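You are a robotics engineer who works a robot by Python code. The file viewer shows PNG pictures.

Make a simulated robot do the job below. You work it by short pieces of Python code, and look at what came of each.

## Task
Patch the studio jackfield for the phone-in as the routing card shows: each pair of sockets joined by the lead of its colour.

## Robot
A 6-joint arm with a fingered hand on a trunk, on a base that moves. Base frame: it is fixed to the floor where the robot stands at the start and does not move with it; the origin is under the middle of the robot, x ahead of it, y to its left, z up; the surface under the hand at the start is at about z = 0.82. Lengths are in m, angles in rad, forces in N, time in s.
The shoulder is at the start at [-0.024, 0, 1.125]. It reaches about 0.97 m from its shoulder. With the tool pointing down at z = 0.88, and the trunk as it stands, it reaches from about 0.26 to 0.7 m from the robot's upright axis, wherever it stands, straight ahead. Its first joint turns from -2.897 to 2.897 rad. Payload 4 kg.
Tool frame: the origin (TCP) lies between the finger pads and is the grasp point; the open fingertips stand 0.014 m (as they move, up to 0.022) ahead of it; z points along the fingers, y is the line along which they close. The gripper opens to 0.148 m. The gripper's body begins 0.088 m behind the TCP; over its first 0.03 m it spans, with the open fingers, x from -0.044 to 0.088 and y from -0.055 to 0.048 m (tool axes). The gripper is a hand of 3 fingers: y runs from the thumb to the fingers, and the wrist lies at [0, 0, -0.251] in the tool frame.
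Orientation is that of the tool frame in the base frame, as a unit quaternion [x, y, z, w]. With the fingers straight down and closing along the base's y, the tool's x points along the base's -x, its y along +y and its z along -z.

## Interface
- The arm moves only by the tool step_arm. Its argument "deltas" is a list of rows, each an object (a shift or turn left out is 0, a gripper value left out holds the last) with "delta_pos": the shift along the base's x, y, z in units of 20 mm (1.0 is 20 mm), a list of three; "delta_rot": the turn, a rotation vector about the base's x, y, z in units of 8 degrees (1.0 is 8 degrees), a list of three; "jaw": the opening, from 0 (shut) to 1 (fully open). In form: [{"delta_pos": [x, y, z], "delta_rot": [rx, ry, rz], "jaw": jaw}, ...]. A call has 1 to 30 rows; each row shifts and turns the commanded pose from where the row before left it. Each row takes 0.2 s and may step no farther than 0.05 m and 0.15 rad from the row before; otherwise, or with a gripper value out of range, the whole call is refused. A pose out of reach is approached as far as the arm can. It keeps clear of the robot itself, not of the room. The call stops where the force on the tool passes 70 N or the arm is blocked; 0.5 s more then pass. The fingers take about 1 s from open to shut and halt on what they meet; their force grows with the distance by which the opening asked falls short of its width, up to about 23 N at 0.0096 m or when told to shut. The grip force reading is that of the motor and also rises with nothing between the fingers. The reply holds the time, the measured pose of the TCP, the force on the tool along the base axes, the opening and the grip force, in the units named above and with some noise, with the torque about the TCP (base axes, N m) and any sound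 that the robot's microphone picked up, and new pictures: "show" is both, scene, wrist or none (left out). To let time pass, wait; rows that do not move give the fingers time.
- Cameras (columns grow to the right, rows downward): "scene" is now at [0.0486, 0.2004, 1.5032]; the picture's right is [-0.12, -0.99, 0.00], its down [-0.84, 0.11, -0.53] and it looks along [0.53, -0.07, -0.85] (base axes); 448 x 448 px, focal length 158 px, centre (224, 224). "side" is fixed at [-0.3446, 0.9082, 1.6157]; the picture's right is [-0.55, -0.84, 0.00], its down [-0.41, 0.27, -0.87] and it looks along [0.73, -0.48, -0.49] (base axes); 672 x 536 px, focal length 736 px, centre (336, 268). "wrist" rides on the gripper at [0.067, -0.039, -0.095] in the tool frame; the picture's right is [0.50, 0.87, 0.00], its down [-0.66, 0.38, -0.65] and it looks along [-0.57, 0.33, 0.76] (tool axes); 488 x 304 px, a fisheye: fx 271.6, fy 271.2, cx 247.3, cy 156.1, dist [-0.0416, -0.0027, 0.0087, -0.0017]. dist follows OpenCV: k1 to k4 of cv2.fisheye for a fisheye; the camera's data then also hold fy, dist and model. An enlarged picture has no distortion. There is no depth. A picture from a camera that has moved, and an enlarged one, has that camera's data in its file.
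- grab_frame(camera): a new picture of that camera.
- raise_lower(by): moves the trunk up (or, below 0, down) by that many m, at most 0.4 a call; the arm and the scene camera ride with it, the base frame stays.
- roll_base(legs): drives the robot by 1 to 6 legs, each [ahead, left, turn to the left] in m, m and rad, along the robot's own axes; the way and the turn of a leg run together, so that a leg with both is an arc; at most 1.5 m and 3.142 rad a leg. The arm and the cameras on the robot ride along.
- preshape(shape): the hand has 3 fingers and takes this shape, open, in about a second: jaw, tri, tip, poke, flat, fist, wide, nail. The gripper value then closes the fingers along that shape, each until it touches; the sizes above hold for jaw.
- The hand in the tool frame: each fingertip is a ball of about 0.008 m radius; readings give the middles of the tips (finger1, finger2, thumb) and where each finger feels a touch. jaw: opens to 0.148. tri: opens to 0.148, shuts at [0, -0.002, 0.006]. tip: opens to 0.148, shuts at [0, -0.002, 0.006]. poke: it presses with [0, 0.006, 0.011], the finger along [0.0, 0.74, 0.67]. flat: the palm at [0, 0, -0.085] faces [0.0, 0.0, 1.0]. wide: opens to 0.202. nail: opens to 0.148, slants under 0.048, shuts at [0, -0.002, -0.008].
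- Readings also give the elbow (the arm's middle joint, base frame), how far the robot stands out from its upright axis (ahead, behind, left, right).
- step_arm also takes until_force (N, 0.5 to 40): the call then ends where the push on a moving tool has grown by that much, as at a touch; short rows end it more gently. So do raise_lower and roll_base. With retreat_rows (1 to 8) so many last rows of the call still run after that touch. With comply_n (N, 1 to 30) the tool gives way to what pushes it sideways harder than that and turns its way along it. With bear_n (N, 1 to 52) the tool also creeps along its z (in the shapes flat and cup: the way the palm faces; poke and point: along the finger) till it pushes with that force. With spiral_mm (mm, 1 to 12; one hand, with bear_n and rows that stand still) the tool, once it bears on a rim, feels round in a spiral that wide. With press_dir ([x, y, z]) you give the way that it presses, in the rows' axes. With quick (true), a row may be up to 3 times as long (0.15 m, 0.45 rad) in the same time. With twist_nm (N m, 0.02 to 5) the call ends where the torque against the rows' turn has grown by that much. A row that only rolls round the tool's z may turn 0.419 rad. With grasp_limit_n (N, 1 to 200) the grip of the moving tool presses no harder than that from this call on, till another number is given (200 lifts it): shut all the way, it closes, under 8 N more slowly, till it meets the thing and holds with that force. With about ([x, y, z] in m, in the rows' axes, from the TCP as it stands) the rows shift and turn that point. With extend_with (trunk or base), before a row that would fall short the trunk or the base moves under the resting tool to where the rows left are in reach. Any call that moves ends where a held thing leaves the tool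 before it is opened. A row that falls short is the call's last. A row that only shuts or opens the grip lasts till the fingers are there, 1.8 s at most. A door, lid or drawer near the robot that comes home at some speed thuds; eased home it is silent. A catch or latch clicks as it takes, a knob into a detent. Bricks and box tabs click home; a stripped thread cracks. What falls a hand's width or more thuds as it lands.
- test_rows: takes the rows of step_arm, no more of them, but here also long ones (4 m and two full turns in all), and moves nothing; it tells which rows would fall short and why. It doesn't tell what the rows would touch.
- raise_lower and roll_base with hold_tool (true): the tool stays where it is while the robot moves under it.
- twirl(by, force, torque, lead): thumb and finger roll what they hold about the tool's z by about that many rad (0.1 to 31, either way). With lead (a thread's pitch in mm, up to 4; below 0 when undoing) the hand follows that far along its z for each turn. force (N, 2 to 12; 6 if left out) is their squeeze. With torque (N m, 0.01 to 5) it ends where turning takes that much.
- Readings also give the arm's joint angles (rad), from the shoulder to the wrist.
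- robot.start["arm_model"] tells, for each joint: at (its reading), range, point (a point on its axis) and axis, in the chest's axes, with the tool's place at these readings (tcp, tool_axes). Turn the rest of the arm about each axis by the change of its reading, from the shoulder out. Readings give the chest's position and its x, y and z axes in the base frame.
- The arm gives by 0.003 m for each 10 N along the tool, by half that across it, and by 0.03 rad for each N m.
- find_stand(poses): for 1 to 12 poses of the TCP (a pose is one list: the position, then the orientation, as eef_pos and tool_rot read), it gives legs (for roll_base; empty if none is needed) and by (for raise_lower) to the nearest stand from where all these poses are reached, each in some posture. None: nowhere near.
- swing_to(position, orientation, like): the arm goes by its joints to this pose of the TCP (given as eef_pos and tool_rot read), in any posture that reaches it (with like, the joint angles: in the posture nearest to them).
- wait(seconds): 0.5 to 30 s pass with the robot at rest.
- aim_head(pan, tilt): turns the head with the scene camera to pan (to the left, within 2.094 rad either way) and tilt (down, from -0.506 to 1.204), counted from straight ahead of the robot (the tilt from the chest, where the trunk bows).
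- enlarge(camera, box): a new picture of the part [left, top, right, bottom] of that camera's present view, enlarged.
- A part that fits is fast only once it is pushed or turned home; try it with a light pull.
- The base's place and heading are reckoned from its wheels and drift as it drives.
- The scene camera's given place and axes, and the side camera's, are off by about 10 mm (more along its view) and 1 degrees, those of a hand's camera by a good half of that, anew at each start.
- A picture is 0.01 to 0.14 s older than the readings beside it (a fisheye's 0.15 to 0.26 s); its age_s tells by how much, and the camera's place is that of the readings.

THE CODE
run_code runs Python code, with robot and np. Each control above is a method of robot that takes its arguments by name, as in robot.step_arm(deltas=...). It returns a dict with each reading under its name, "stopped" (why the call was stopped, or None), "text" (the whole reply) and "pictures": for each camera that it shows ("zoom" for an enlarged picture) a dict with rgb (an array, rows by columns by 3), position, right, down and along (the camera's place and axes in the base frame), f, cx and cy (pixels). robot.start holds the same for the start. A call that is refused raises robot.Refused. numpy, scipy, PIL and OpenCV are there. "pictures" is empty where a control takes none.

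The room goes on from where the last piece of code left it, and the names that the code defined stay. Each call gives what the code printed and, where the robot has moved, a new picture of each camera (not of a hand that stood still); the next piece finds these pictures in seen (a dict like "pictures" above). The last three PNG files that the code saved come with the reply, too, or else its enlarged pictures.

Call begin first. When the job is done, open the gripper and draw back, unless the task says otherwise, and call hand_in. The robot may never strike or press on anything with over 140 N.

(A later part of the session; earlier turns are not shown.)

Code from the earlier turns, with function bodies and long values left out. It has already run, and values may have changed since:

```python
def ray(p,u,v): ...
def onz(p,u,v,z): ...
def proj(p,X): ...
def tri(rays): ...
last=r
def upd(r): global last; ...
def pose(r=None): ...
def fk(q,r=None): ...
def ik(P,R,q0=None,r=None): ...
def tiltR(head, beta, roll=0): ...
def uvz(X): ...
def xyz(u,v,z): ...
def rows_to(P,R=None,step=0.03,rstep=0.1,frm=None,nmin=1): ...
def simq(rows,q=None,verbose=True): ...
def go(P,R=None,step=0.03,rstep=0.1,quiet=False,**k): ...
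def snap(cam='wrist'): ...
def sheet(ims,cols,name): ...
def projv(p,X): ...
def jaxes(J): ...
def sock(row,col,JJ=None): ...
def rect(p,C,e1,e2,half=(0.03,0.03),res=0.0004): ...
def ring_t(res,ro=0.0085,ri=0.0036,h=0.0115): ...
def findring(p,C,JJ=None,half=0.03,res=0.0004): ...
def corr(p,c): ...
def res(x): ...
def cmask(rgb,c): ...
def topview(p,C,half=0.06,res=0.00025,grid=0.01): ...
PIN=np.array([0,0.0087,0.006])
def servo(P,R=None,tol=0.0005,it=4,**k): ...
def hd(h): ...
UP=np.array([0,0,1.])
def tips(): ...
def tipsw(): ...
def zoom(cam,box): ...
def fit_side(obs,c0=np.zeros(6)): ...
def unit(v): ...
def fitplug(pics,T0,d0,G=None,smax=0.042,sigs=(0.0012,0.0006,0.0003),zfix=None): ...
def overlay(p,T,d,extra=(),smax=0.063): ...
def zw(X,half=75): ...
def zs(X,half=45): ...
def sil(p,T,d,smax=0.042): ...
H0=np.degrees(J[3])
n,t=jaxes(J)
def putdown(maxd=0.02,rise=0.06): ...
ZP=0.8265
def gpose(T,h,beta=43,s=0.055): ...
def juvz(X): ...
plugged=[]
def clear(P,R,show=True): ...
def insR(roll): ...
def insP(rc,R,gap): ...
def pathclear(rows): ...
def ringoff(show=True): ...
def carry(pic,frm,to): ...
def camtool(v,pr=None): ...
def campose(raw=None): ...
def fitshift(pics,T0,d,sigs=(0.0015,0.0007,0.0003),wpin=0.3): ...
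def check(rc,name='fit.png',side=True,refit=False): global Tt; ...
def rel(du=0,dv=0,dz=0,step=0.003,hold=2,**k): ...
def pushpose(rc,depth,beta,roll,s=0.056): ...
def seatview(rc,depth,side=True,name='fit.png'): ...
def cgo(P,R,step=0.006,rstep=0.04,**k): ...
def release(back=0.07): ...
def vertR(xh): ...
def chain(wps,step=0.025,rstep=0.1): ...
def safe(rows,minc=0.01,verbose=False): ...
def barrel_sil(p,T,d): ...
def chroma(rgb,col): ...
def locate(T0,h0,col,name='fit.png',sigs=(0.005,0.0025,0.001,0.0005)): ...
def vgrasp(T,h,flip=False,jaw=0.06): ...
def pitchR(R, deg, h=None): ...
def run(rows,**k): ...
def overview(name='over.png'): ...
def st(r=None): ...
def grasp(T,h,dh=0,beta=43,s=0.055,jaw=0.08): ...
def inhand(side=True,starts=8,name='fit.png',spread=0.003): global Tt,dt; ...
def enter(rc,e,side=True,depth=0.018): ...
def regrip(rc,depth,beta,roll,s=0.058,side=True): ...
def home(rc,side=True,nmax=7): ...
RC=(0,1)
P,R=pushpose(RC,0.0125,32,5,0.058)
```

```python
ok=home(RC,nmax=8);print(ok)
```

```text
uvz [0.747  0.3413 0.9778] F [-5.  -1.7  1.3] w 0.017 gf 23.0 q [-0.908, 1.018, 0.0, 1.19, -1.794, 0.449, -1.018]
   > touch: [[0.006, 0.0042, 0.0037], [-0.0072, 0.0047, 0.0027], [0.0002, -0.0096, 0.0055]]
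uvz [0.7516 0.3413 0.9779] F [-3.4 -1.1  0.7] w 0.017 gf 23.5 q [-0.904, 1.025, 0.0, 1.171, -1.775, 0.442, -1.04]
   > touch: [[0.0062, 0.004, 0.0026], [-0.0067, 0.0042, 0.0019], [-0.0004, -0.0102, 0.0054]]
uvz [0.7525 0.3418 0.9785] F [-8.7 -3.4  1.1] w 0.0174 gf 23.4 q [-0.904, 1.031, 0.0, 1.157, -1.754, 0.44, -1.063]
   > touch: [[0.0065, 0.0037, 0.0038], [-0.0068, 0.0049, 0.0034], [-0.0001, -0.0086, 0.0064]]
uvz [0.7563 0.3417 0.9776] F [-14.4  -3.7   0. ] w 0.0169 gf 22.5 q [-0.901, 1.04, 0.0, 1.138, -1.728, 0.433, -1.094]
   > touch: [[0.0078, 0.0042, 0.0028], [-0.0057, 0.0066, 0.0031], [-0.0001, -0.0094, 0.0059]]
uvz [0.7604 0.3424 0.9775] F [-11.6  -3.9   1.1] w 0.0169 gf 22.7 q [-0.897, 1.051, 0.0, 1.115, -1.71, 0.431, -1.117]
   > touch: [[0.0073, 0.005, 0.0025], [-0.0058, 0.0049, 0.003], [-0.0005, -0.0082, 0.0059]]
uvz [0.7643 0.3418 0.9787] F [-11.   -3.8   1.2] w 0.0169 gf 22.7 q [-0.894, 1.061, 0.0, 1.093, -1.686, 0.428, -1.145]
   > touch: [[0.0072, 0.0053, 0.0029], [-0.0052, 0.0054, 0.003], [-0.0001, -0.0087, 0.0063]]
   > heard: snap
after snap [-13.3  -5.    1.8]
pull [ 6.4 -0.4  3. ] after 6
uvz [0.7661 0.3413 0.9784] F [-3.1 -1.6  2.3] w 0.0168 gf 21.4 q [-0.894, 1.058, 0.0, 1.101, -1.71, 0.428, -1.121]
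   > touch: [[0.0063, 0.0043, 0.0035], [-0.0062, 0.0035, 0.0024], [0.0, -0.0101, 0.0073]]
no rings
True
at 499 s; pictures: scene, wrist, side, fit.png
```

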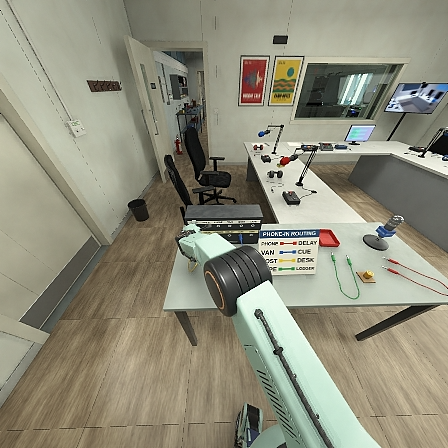

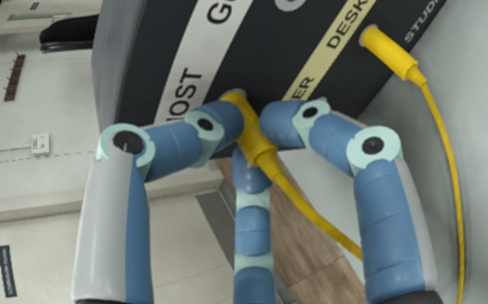

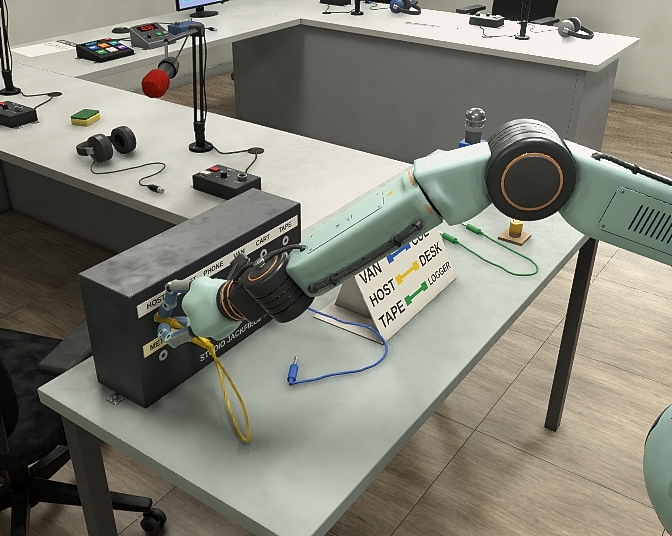

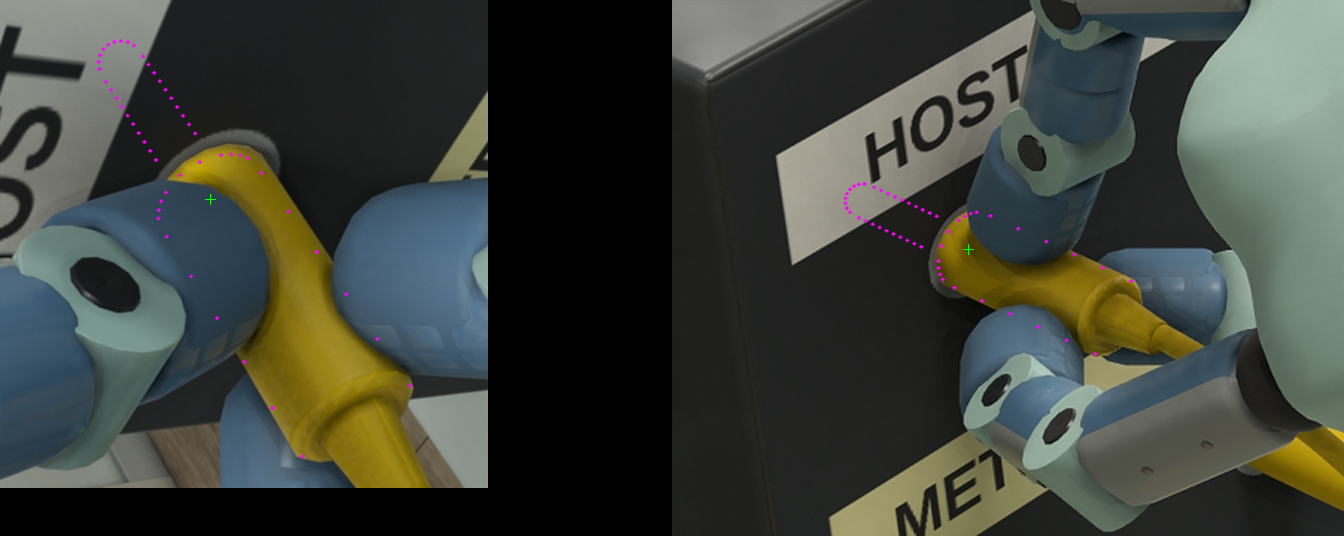

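```python
release();plugged.append((0,1));seatview((0,1),0.030)
go(xyz(0.60,0.22,1.12),tiltR(H0-10,55,0))
overview()
```

```text
uvz [0.7629 0.3414 0.9774] F [ 0.2 -0.1 -0.1] w 0.0392 gf 0.1 q [-0.895, 1.052, 0.0, 1.115, -1.726, 0.429, -1.101]
uvz [0.7202 0.3378 1.0327] F [-0.6  0.  -0.5] w 0.0381 gf 0.1 q [-0.93, 0.859, 0.0, 1.347, -1.777, 0.466, -1.023]
no rings
uvz [0.6012 0.2185 1.1201] F [-0.6 -0.3 -0.3] w 0.0381 gf 0.0 q [-0.869, 0.436, 0.0, 1.607, -0.731, 0.663, -1.991]
   err mm [ 1.7214 -0.9767  0.1   ] rot err deg 0.15
at 507 s; pictures: scene, wrist, side, fit.png, over.png
```

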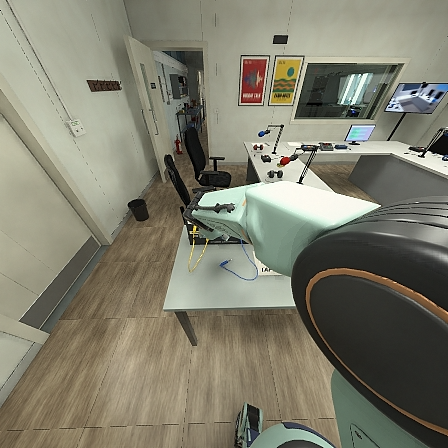

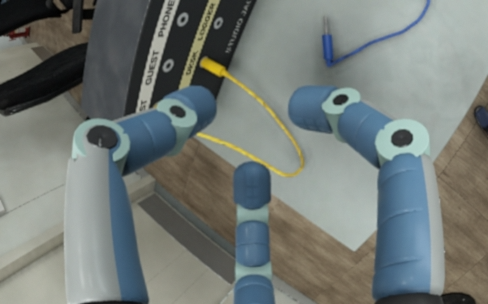

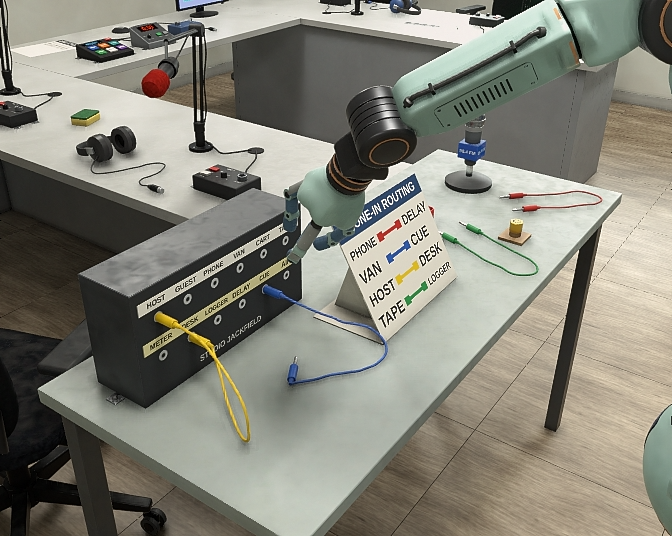

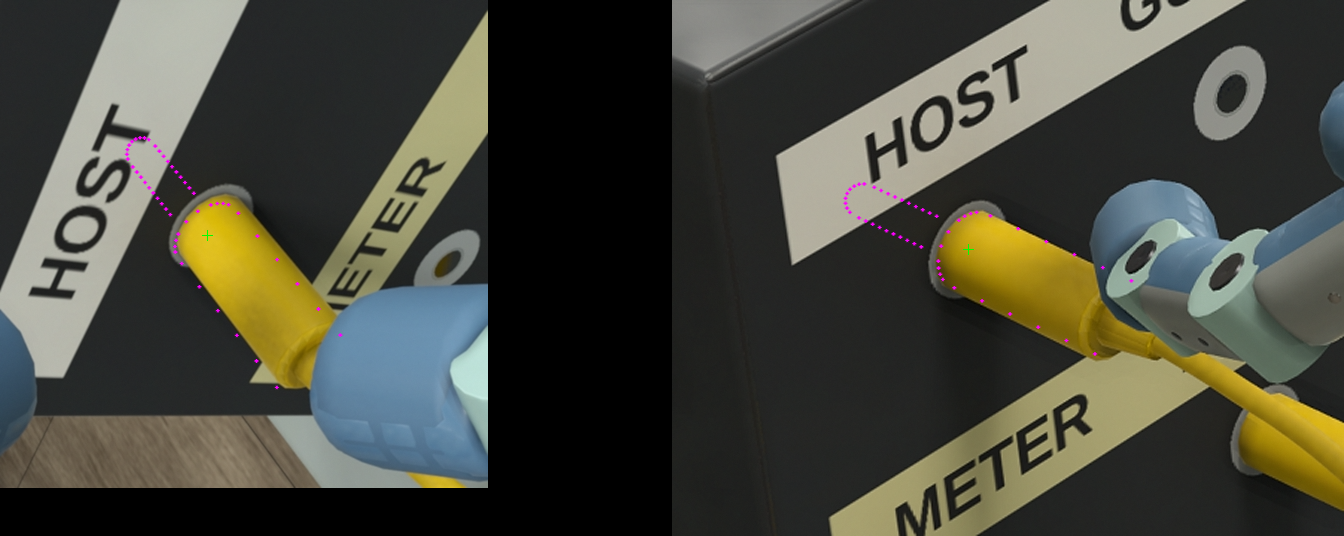

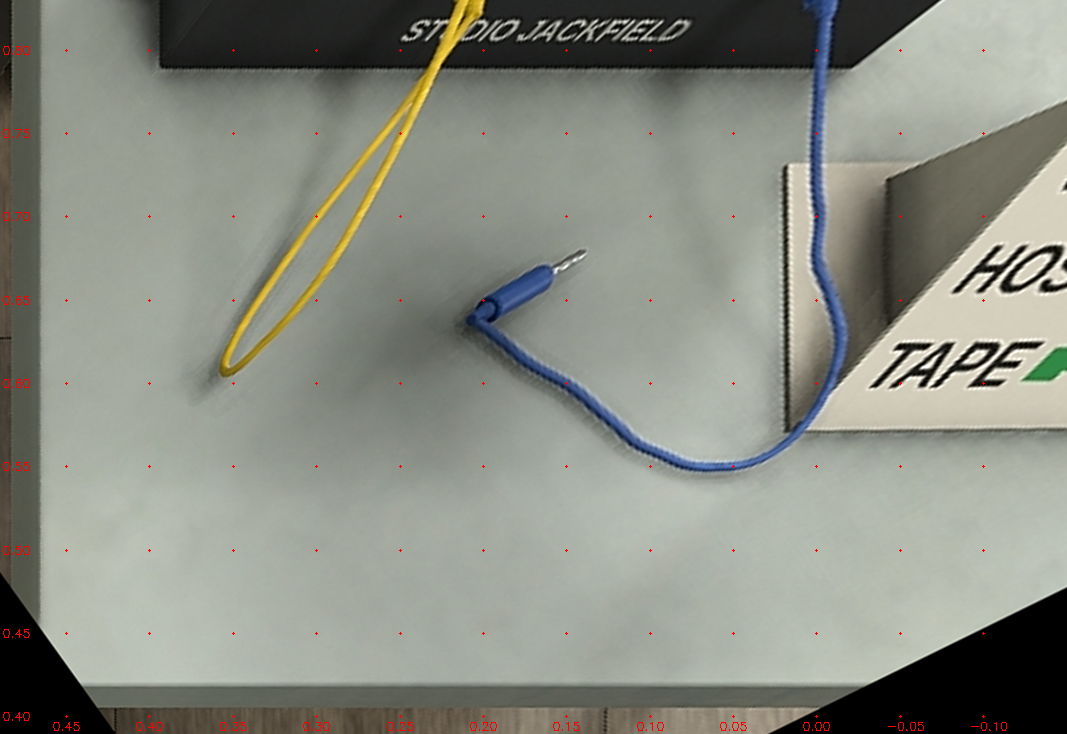

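```python
Tb,hb=xyz(0.681,0.139,ZP),H0-56
Pg,Rg=gpose(Tb,hb,beta=46,s=0.056)
rows=chain([(Pg+0.12*UP,Rg),(Pg+0.028*UP,Rg)],step=0.015,rstep=0.07)
if safe(rows):
    run(rows+[{}]);st();Tb,hb=locate(Tb,hb,'blue')
```

```text
path clearance {'table': (0.031, 'f1t'), 'card': (0.138, 'thd'), 'box': (0.12, 'f2k'), (1, 5): (0.095, 'thd'), (1, 2): (0.055, 'f2k'), (0, 1): (0.095, 'palm')}
ik err 0.0 min|q5| 0.68 end q [-0.89  1.17  0.    1.06 -1.01  1.06 -1.04]
uvz [0.6494 0.1852 0.8639] F [ 0.6 -0.8 -0.1] w 0.0381 gf 0.0 q [-0.887, 1.175, 0.0, 1.063, -1.012, 1.059, -1.035]
plug tip uvz [0.6779 0.1407 0.8265] rel heading -59.1 cost -0.72
at 512 s; pictures: scene, wrist, side, fit.png
```

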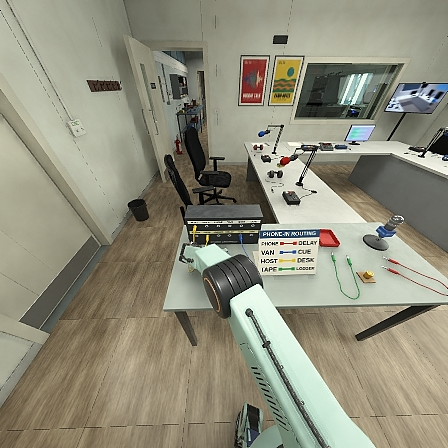

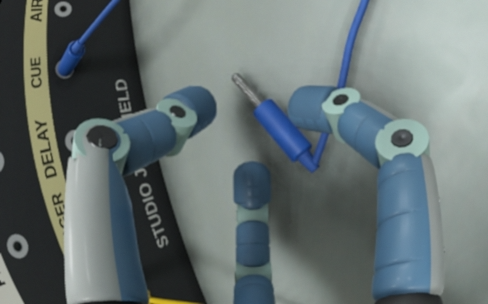

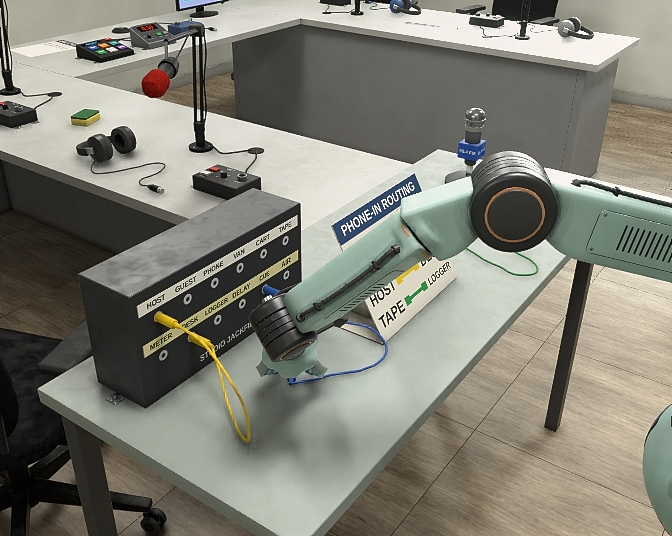

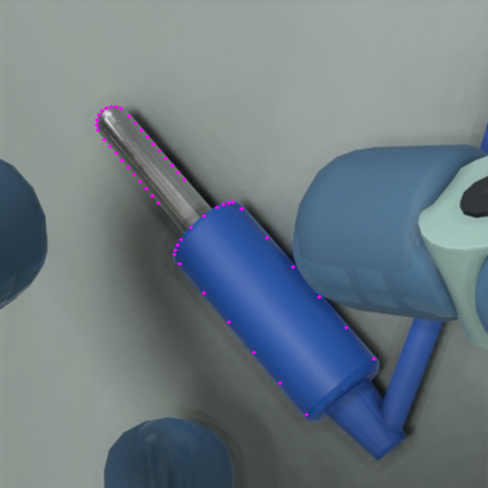

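```python
Cb=Tb-0.048*hd(hb)
rows=chain([(Cb+0.10*UP,Rg),(Cb+0.09*UP,vertR(hb+180)),(Cb+0.05*UP,vertR(hb+180))],step=0.015,rstep=0.08)
if safe(rows):
    run(rows+[{}]);Tb,hb=locate(Tb,hb,'blue')
    if vgrasp(Tb,hb):
        rel(dz=0.010,step=0.004);st()
        rows=chain([(xyz(0.645,0.222,0.846),vertR(H0+180+3))],step=0.006,rstep=0.05)
        if safe(rows):
            run(rows);putdown(maxd=0.018,rise=0.08)
overview()
```

```text
path clearance {'table': (0.041, 'f1t'), 'card': (0.107, 'palm'), 'box': (0.077, 'f2k'), (1, 5): (0.062, 'f2k'), (1, 2): (0.055, 'f2k'), (0, 1): (0.088, 'palm')}
ik err 0.0 min|q5| 1.07 end q [-0.64  1.14  0.    0.84 -0.06  1.09 -0.25]
plug tip uvz [0.6812 0.1422 0.8265] rel heading -59.1 cost -0.72
lateral err mm [0.8849 0.3925 0.    ]
STOPPED stopped in row 7: the force on the tool changed by as much as was asked; the commanded pos
uvz [0.6585 0.1855 0.8343] F [0.4 0.1 0.5] w 0.0395 gf 0.1 q [-0.635, 1.244, 0.0, 0.742, -0.061, 1.086, -0.253]
   > stopped in row 7: the force on the tool changed by as much as was asked; the commanded pose now lies on the row's line, as far alo
[[0.6577 0.2133 0.8282]
 [0.6826 0.1721 0.8287]
 [0.6342 0.1716 0.8283]]
uvz [0.6585 0.1855 0.8342] F [-0.1 -0.1  0.5] w 0.0162 gf 18.5 q [-0.635, 1.244, 0.0, 0.742, -0.059, 1.087, -0.253]
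   > touch: [-, [-0.002, 0.004, 0.0052], [0.0002, -0.0112, 0.0065]]
w 0.0162 gf 18.5 tips [[0.0064, 0.0068, 0.0015], [-0.0041, 0.0064, 0.0021], [-0.0004, -0.0162, 0.0063]] r [0.0093 0.0076 0.0162]
uvz [0.6578 0.1846 0.8469] F [ 0.2 -0.4 -0.1] w 0.0159 gf 16.8 q [-0.637, 1.218, 0.0, 0.761, -0.059, 1.091, -0.253]
   > touch: [-, [-0.002, 0.0053, 0.0053], [0.0005, -0.0114, 0.0059]]
path clearance {'table': (0.014, 'f1t'), 'card': (0.111, 'palm'), 'box': (0.077, 'f2k'), (1, 5): (0.064, 'f2k'), (1, 2): (0.031, 'f2k'), (0, 1): (0.088, 'palm')}
ik err 0.0 min|q5| 1.07 end q [-0.69  1.21  0.    0.79 -0.07  1.07 -1.28]
STOPPED stopped in row 10: the force on the tool changed by as much as was asked; the commanded po
uvz [0.6454 0.2231 0.8348] F [0.  0.3 0.4] w 0.0159 gf 16.9 q [-0.695, 1.239, 0.0, 0.757, -0.07, 1.079, -1.271]
   > touch: [-, [-0.002, 0.0043, 0.0055], [0.0007, -0.0109, 0.0055]]
   > stopped in row 10: the force on the tool changed by as much as was asked; the commanded pose now lies on the row's line, as far al
uvz [0.6463 0.223  0.9157] F [-0.5 -0.2 -0.4] w 0.0364 gf 0.0 q [-0.702, 1.108, 0.0, 0.794, -0.066, 1.173, -1.271]
at 538 s; pictures: scene, wrist, side, fit.png, over.png
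```

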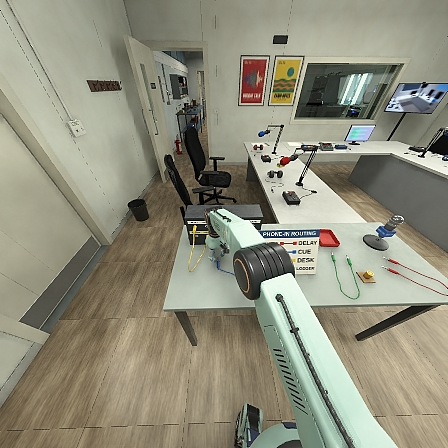

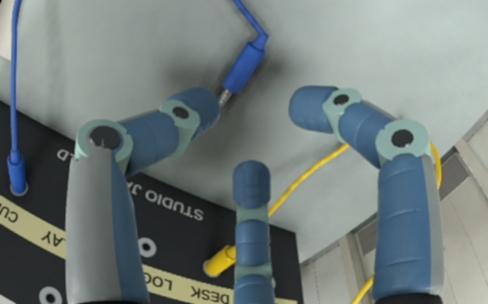

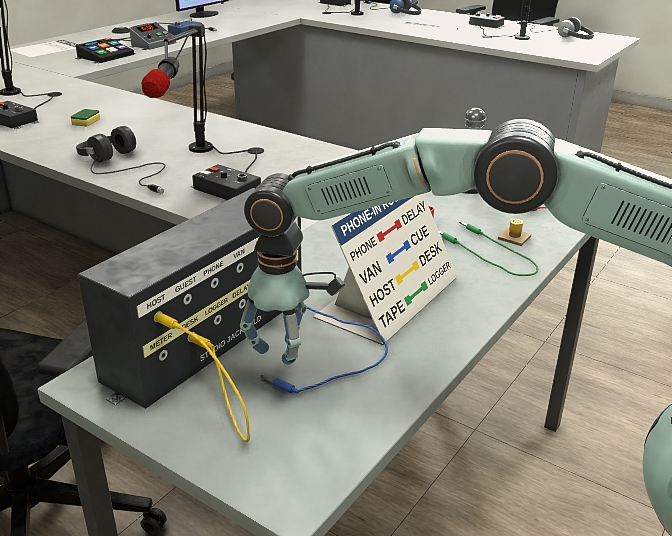

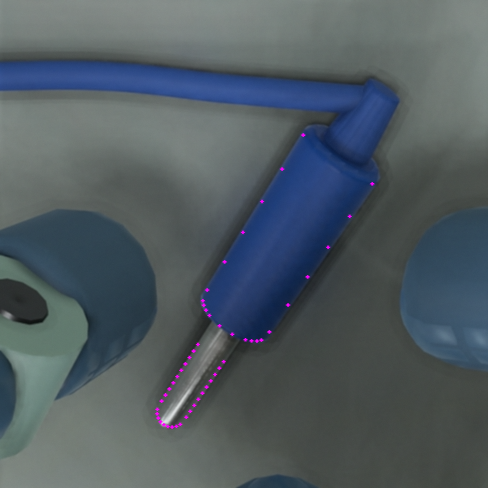

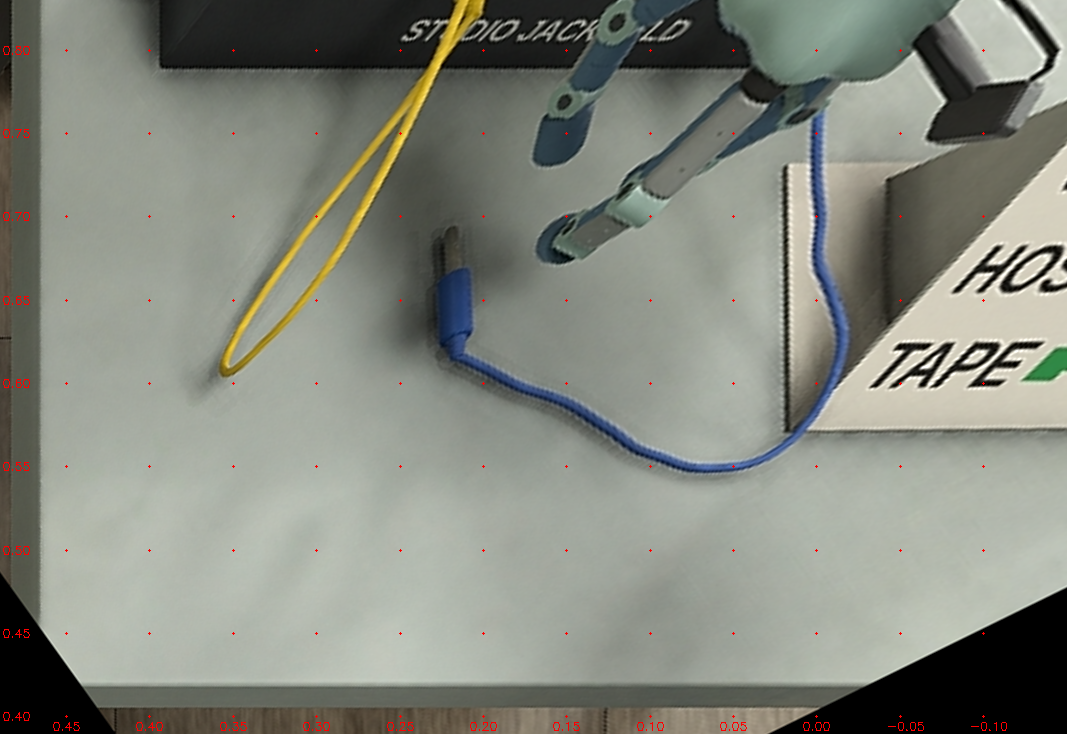

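```python
Tb,hb=xyz(0.694,0.2205,ZP),H0+3
Pg,Rg=gpose(Tb,hb,beta=43,s=0.056)
rows=chain([(Pg+0.10*UP-0.01*t,tiltR(hb-15,65)),(Pg+0.07*UP,Rg),(Pg+0.028*UP,Rg)],step=0.015,rstep=0.08)
if safe(rows,verbose=True):
    run(rows+[{}]);st();Tb,hb=locate(Tb,hb,'blue',name='loc.png')
```

```text
path clearance {'table': (0.031, 'f1t'), 'card': (0.105, 'cam'), 'box': (0.095, 'f2k'), (1, 5): (0.114, 'thk'), (1, 2): (0.058, 'f2d'), (0, 1): (0.077, 'f2k')}
[[-0.7082  1.0876  0.      0.8278 -0.0951  1.1495 -1.3252  0.    ]
 [-0.7362  1.0182  0.      0.9664 -0.2052  1.0333 -1.5239  0.    ]
 [-0.7577  0.9465  0.      1.1167 -0.3188  0.8947 -1.7079  0.    ]
 [-0.77    0.8776  0.      1.2666 -0.4399  0.7427 -1.878   0.    ]
 [-0.7706  0.815   0.      1.4078 -0.5729  0.5838 -2.0353  0.    ]
 [-0.7808  0.7827  0.      1.632  -1.3489  0.3282 -1.4357  0.    ]
 [-0.7762  0.8449  0.      1.76   -2.3901  0.4402 -0.5084  0.    ]
 [-0.7727  0.9079  0.      1.7375 -2.4505  0.4695 -0.4446  0.    ]]
ik err 0.0 min|q5| 0.32 end q [-0.77  0.91  0.    1.74 -2.45  0.47 -0.44]
uvz [0.6391 0.2188 0.8648] F [ 1.  -0.9 -0.5] w 0.0364 gf 0.0 q [-0.777, 0.915, 0.0, 1.724, -2.424, 0.459, -0.464]
plug tip uvz [0.6934 0.2163 0.8265] rel heading 2.3 cost -0.61
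at 544 s; pictures: scene, wrist, side, loc.png
```

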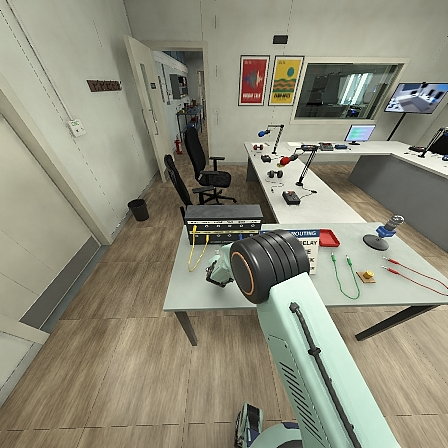

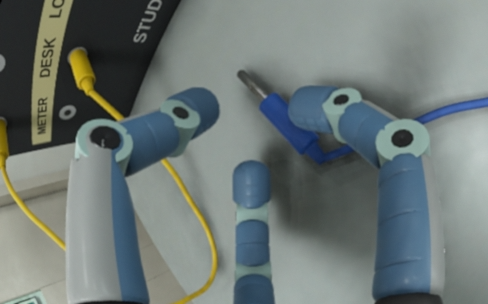

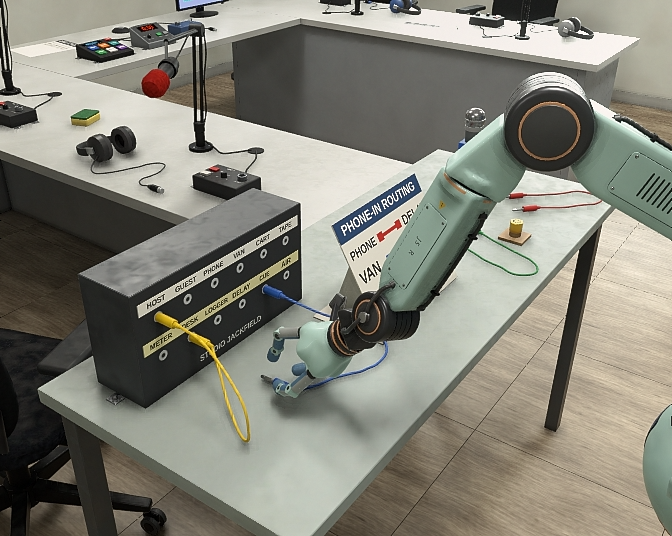

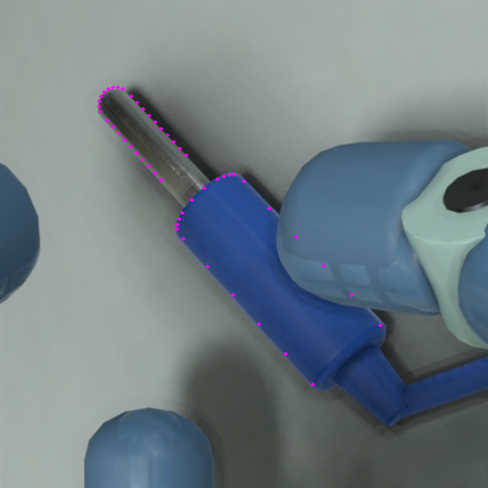

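```python
def grasp(T,h,dh=0,beta=42,s=0.057,jaw=0.08):
    R=tiltR(h+dh,beta);P=np.array([T[0],T[1],0.828])-s*hd(h)-R.apply(PIN)
    upd(robot.step_arm(deltas=[{'jaw':0.24},{},{}]))
    cgo(P+0.018*UP,R)
    p,_=campose();e=P+0.018*UP-p;e[2]=0
    print('lateral err mm',uvz(e)*1000)
    p,_=pose();run(rows_to(p+0.6*e-0.008*UP,step=0.004),until_force=3)
    if last['stopped']: st();return False
    rel(dz=-0.016,step=0.0015,hold=0,until_force=3);tw=tipsw();print(tw[:,2])
    if tw[:2,2].mean()>0.831: print('stopped high');st();return False
    for j,dz in [(0.19,-0.0013),(0.155,-0.0013),(0.12,-0.0011)]:
        upd(robot.step_arm(deltas=[{'jaw':j,'delta_pos':[0,0,dz/0.02]},{},{}]))
    st();tips()
    upd(robot.step_arm(deltas=[{'jaw':jaw},{},{},{}]));st();tips()
    if last['grip_force']<5:
        upd(robot.step_arm(deltas=[{'jaw':jaw-0.022},{},{},{}]));st();tips()
    rel(dz=0.017,step=0.003);st();tips()
    return True
if grasp(Tb+0.0007*t,hb): inhand()
```

```text
lateral err mm [ 0.5514 -2.2324  0.    ]
STOPPED stopped in row 8: the force on the tool changed by as much as was asked; the commanded pos
[0.8283 0.8289 0.8557]
uvz [0.639  0.2152 0.8396] F [ 0.2 -0.   0.1] w 0.018 gf 0.0 q [-0.77, 0.981, 0.0, 1.716, -2.524, 0.532, -0.365]
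   > touch: [[0.0152, 0.0123, 0.0094], [-0.015, 0.0128, 0.0113], -]
w 0.018 gf 0.0 tips [[0.0152, 0.0076, 0.0059], [-0.015, 0.0082, 0.0054], [0.0009, -0.0178, 0.0054]] r [0.017  0.0171 0.0178]
uvz [0.6395 0.2145 0.8376] F [-0.   0.1  0.7] w 0.0159 gf 9.8 q [-0.77, 0.983, 0.0, 1.716, -2.525, 0.532, -0.365]
   > touch: [[0.0076, 0.0038, 0.0042], [-0.0067, 0.0043, 0.0037], [0.0, -0.003, 0.006]]
w 0.0159 gf 9.8 tips [[0.0122, 0.0039, 0.0041], [-0.0126, 0.0042, 0.0036], [-0.0002, -0.0092, 0.0019]] r [0.0128 0.0133 0.0092]
uvz [0.639  0.2127 0.8545] F [-0.2 -0.1 -0.1] w 0.0157 gf 8.1 q [-0.77, 0.941, 0.0, 1.738, -2.505, 0.517, -0.387]
   > touch: [[0.0068, 0.0048, 0.0045], [-0.007, 0.0051, 0.0057], -]
w 0.0157 gf 8.1 tips [[0.0128, 0.0049, 0.0055], [-0.0132, 0.0047, 0.0048], [-0.0003, -0.01, 0.0028]] r [0.0137 0.014  0.01  ]
tip tool [-0.0004 -0.0296  0.0561] d tool [ 0.0004 -0.6165  0.7874] | d uvz [ 0.9967  0.0486 -0.0649] cost -3.7
at 556 s; pictures: scene, wrist, side, fit.png
```

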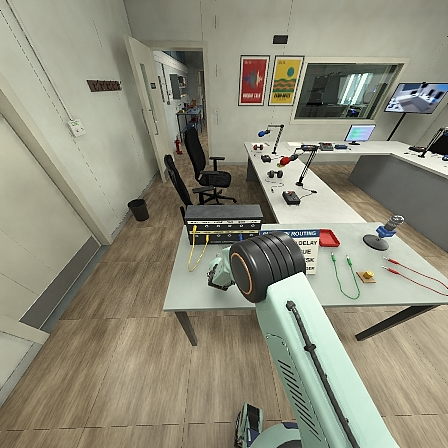

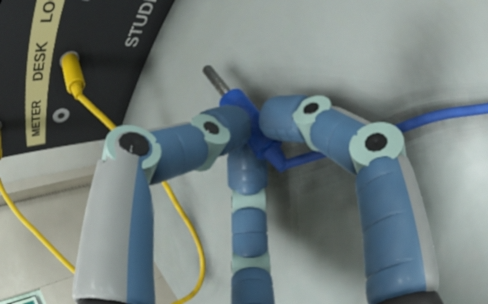

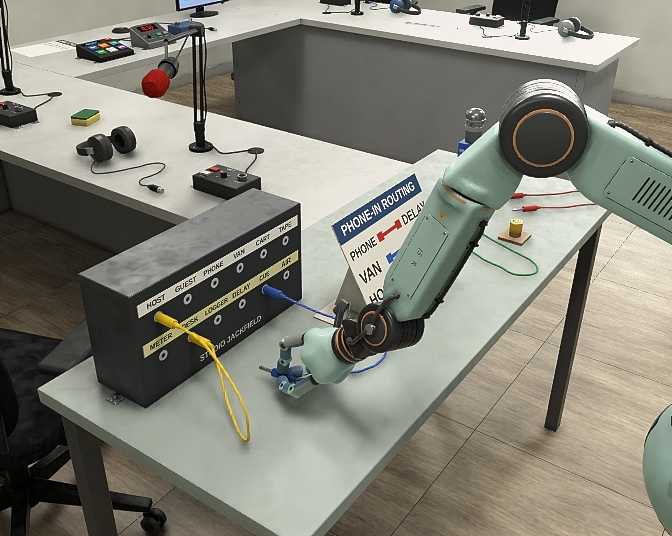

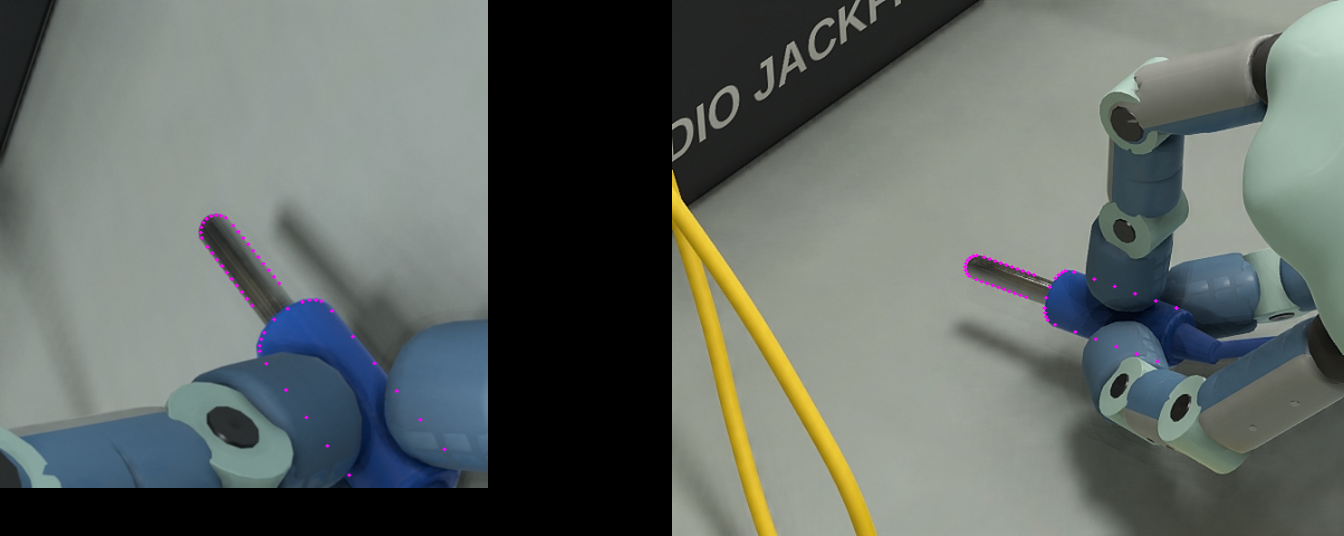

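```python
RC=(0,4);ROLL=-20
R=insR(ROLL);P1=insP(RC,R,0.075);P2=insP(RC,R,0.012)
rows=chain([(P1,R),(P2,R)],step=0.008,rstep=0.04)
if safe(rows):
    run(rows+[{}]);st();tips()
    e,dl=check(RC,refit=True)
```

```text
path clearance {'table': (0.026, 'f2t'), 'card': (0.076, 'f1k'), 'box': (0.054, 'thd'), (1, 5): (0.085, 'f1t'), (1, 2): (0.085, 'thd'), (0, 1): (0.137, 'f2k')}
ik err 0.0 min|q5| 0.52 end q [-0.73  0.82  0.    1.54 -1.84  0.55 -1.35]
uvz [0.7194 0.1548 0.9848] F [ 0.2 -0.7 -0.1] w 0.0161 gf 10.2 q [-0.738, 0.82, 0.0, 1.536, -1.843, 0.559, -1.351]
   > touch: [[0.0067, 0.005, 0.0041], [-0.0069, 0.0048, 0.0055], [-0.0004, -0.0019, 0.0062]]
w 0.0161 gf 10.2 tips [[0.0123, 0.0046, 0.0041], [-0.0128, 0.0056, 0.0046], [0.0, -0.0076, 0.0014]] r [0.0131 0.014  0.0076]
rings [(0, 4)] hand offset mm [-1.08  0.18 -1.12] rms px 0.0
refit shift mm [-0.6535 -0.9339 -0.7298]
Tt [ 0.0002 -0.0285  0.0562]
tip-socket mm [-13.    1.3  -0.6] d [ 1.    -0.     0.007]
at 562 s; pictures: scene, wrist, side, fit.png
```

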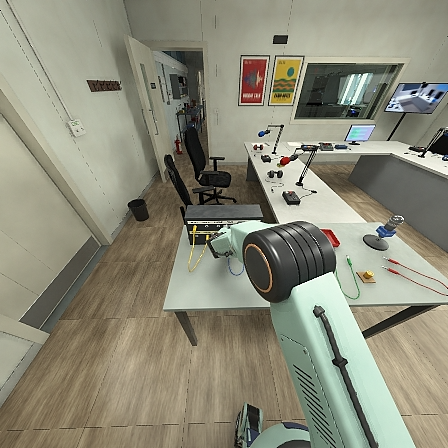

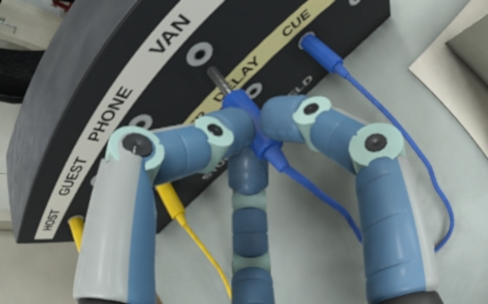

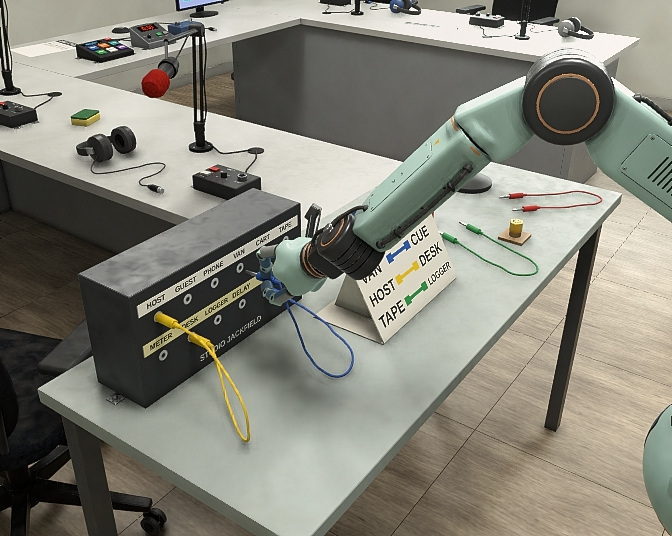

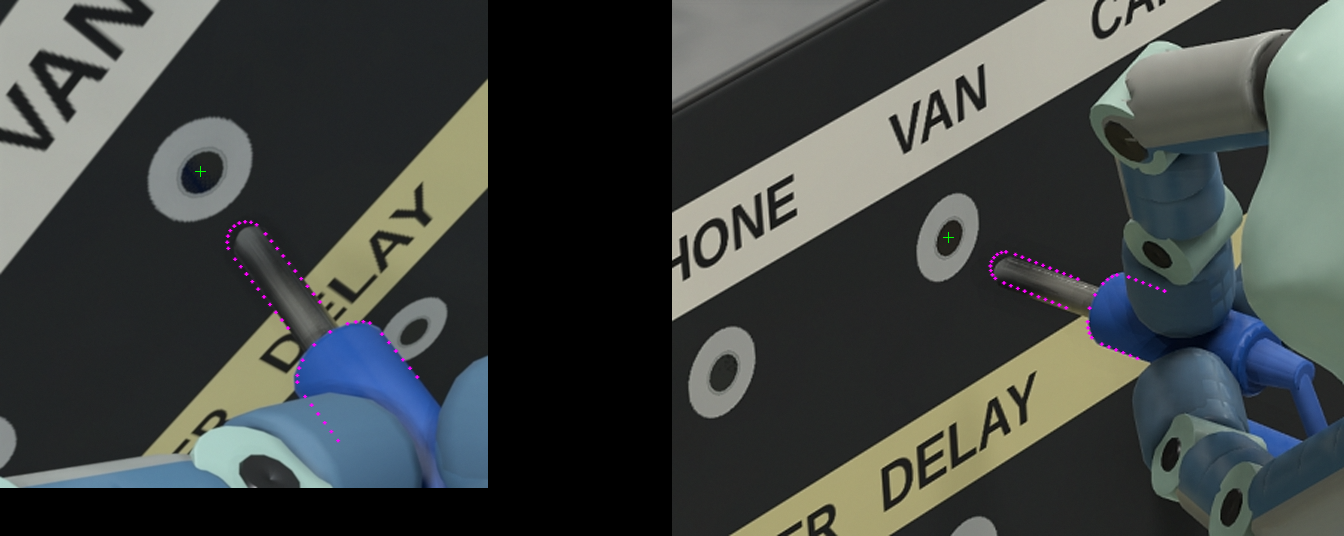

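```python
def enter(rc,e,side=True,depth=0.018):
    E=uvz(e);rel(-0.006-E[0],-E[1],-E[2])
    e,dl=check(rc,side=side,refit=side);E=uvz(e)
    if np.hypot(E[1],E[2])>0.0008:
        rel(0,-0.8*E[1],-0.8*E[2]);e,dl=check(rc,side=side,refit=side);E=uvz(e)
    if np.hypot(E[1],E[2])>0.0016: print('not aligned');return e,dl
    rel(0.010-E[0],step=0.0012,until_force=3.5);st()
    e,dl=check(rc,side=side);E=uvz(e)
    if last['stopped'] or E[0]<0.007: return e,dl
    rel(depth+0.0005-E[0],step=0.001,until_force=5);st();tips()
    return check(rc,side=side)
e,dl=enter(RC,e-0.0004*UP)
```

```text
rings [(0, 4)] hand offset mm [-0.61 -0.16 -0.65] rms px 0.0
refit shift mm [0.3063 0.3002 1.1258]
Tt [ 0.0003 -0.0296  0.0557]
tip-socket mm [-5.7  0.2  0.2] d [1.    0.    0.005]
uvz [0.7421 0.1526 0.984 ] F [ 0.3  0.  -0. ] w 0.0155 gf 9.6 q [-0.723, 0.862, 0.0, 1.443, -1.777, 0.536, -1.44]
   > touch: [[0.007, 0.005, 0.0053], [-0.0075, 0.0053, 0.0056], [0.0007, -0.0024, 0.0067]]
rings [(1, 6)] hand offset mm [-0.55  1.3  -0.98] rms px 0.01
tip-socket mm [ 9.3 -0.5 -0.2] d [ 1.    -0.001  0.006]
STOPPED stopped in row 9: the force on the tool changed by as much as was asked; the commanded pos
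uvz [0.7455 0.1512 0.9845] F [ 0.3  0.2 -0.5] w 0.016 gf 10.7 q [-0.719, 0.871, 0.0, 1.422, -1.759, 0.531, -1.464]
   > touch: [[0.006, 0.005, 0.0042], [-0.0083, 0.0043, 0.005], [-0.0003, -0.0032, 0.0056]]
   > stopped in row 9: the force on the tool changed by as much as was asked; the commanded pose now lies on the row's line, as far alo
w 0.016 gf 10.7 tips [[0.0133, 0.0038, 0.0046], [-0.0126, 0.0038, 0.0035], [0.0, -0.0076, 0.0014]] r [0.0138 0.0132 0.0076]
rings [(1, 6)] hand offset mm [-0.39  0.72 -0.58] rms px 0.0
tip-socket mm [14.  -0.4  1. ] d [1.    0.001 0.005]
at 571 s; pictures: scene, wrist, side, fit.png
```

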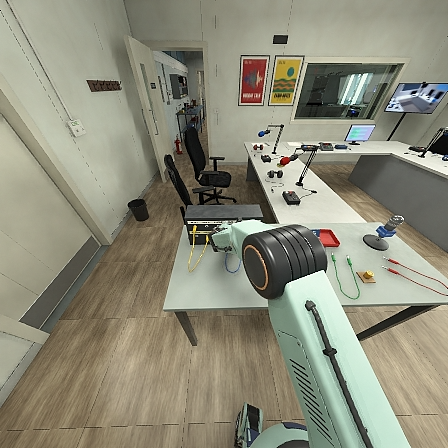

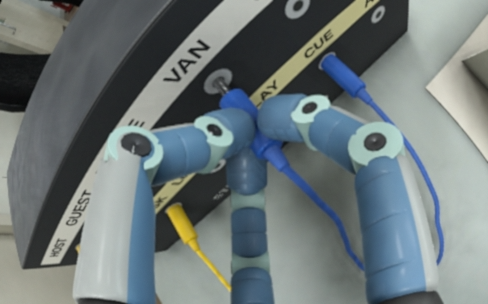

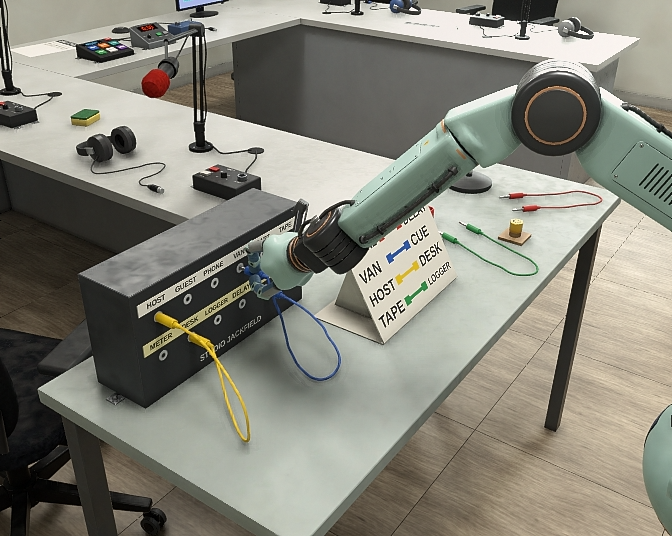

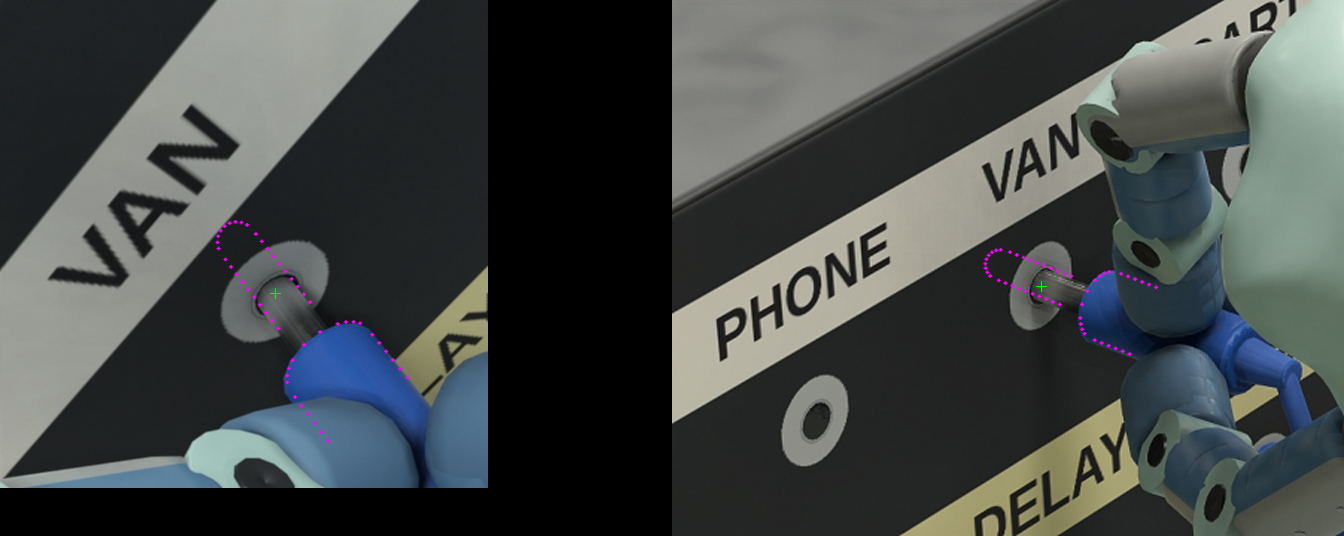

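```python
regrip(RC,0.0138,32,-20)
ok=home(RC,nmax=8);print(ok)
```

```text
rings [(1, 3), (1, 6)] hand offset mm [-0.15  0.78 -0.47] rms px 0.28
{'table': (0.129, 'f2k'), 'card': (0.072, 'f1k'), 'box': (0.03, 'tht'), (1, 5): (0.071, 'f1d'), (1, 2): (0.092, 'f2k'), (0, 1): (0.133, 'f2k')}
rings [(1, 3), (1, 6)] hand offset mm [-0.26  1.51 -0.77] rms px 0.26
err [-0.1644  0.9704 -0.111 ]
uvz [0.747  0.152  0.9756] F [1.1 0.4 1.2] w 0.0149 gf 17.9 q [-0.71, 0.887, 0.0, 1.487, -2.077, 0.576, -1.152]
   > touch: [[0.0071, 0.0041, 0.0041], [-0.0073, 0.0048, 0.0026], [0.0001, -0.0108, 0.0081]]
w 0.0149 gf 17.9 tips [[0.0115, 0.0074, 0.0049], [-0.0112, 0.006, 0.0048], [0.0008, -0.0142, 0.0044]] r [0.0137 0.0127 0.0142]
rings [(1, 3), (1, 6)] hand offset mm [-0.16  0.47 -1.22] rms px 0.29
uvz [0.7495 0.1503 0.9767] F [-3.7  1.   2.8] w 0.0151 gf 18.5 q [-0.709, 0.89, 0.0, 1.477, -2.072, 0.572, -1.159]
   > touch: [[0.0067, 0.0046, 0.0042], [-0.0072, 0.0053, 0.0027], [-0.0001, -0.009, 0.0074]]
uvz [0.7531 0.1512 0.9771] F [-4.2  0.9  2.5] w 0.0152 gf 18.6 q [-0.707, 0.897, 0.0, 1.463, -2.059, 0.565, -1.176]
   > touch: [[0.0078, 0.005, 0.0039], [-0.007, 0.0048, 0.0027], [0.0001, -0.0092, 0.0068]]
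uvz [0.7537 0.1523 0.9787] F [-7.6  0.4  2.3] w 0.0153 gf 18.8 q [-0.705, 0.901, 0.0, 1.45, -2.049, 0.56, -1.189]
   > touch: [[0.0069, 0.0057, 0.0044], [-0.0068, 0.0053, 0.0028], [0.0007, -0.0091, 0.0066]]
uvz [0.7556 0.1531 0.977 ] F [-13.1  -1.7   4.9] w 0.0158 gf 20.8 q [-0.707, 0.908, 0.0, 1.436, -2.035, 0.559, -1.203]
   > touch: [[0.0068, 0.0042, 0.0037], [-0.0063, 0.005, 0.0025], [-0.0005, -0.0085, 0.0064]]
uvz [0.762  0.1513 0.979 ] F [-11.5  -1.5   4.6] w 0.0157 gf 19.8 q [-0.703, 0.916, 0.0, 1.414, -2.021, 0.553, -1.222]
   > touch: [[0.0068, 0.0056, 0.0043], [-0.0071, 0.0054, 0.0033], [0.0003, -0.0087, 0.0076]]
uvz [0.7653 0.1522 0.9778] F [-12.8  -1.4   3.5] w 0.0157 gf 19.7 q [-0.7, 0.927, 0.0, 1.391, -2.005, 0.545, -1.243]
   > touch: [[0.0065, 0.0051, 0.0035], [-0.0071, 0.0052, 0.0034], [-0.0007, -0.0088, 0.0077]]
   > heard: snap
after snap [-16.3   0.1   5.3]
pull [3.8 1.1 2.7] after 6
uvz [0.7654 0.1509 0.9778] F [-6.   0.4  4.3] w 0.0154 gf 19.5 q [-0.7, 0.923, 0.0, 1.401, -2.023, 0.548, -1.225]
   > touch: [[0.0065, 0.0051, 0.003], [-0.0066, 0.0044, 0.0025], [0.0003, -0.0097, 0.0075]]
rings [(0, 5), (1, 6)] hand offset mm [-0.18  0.41 -1.51] rms px 0.02
True
at 599 s; pictures: scene, wrist, side, fit.png
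```

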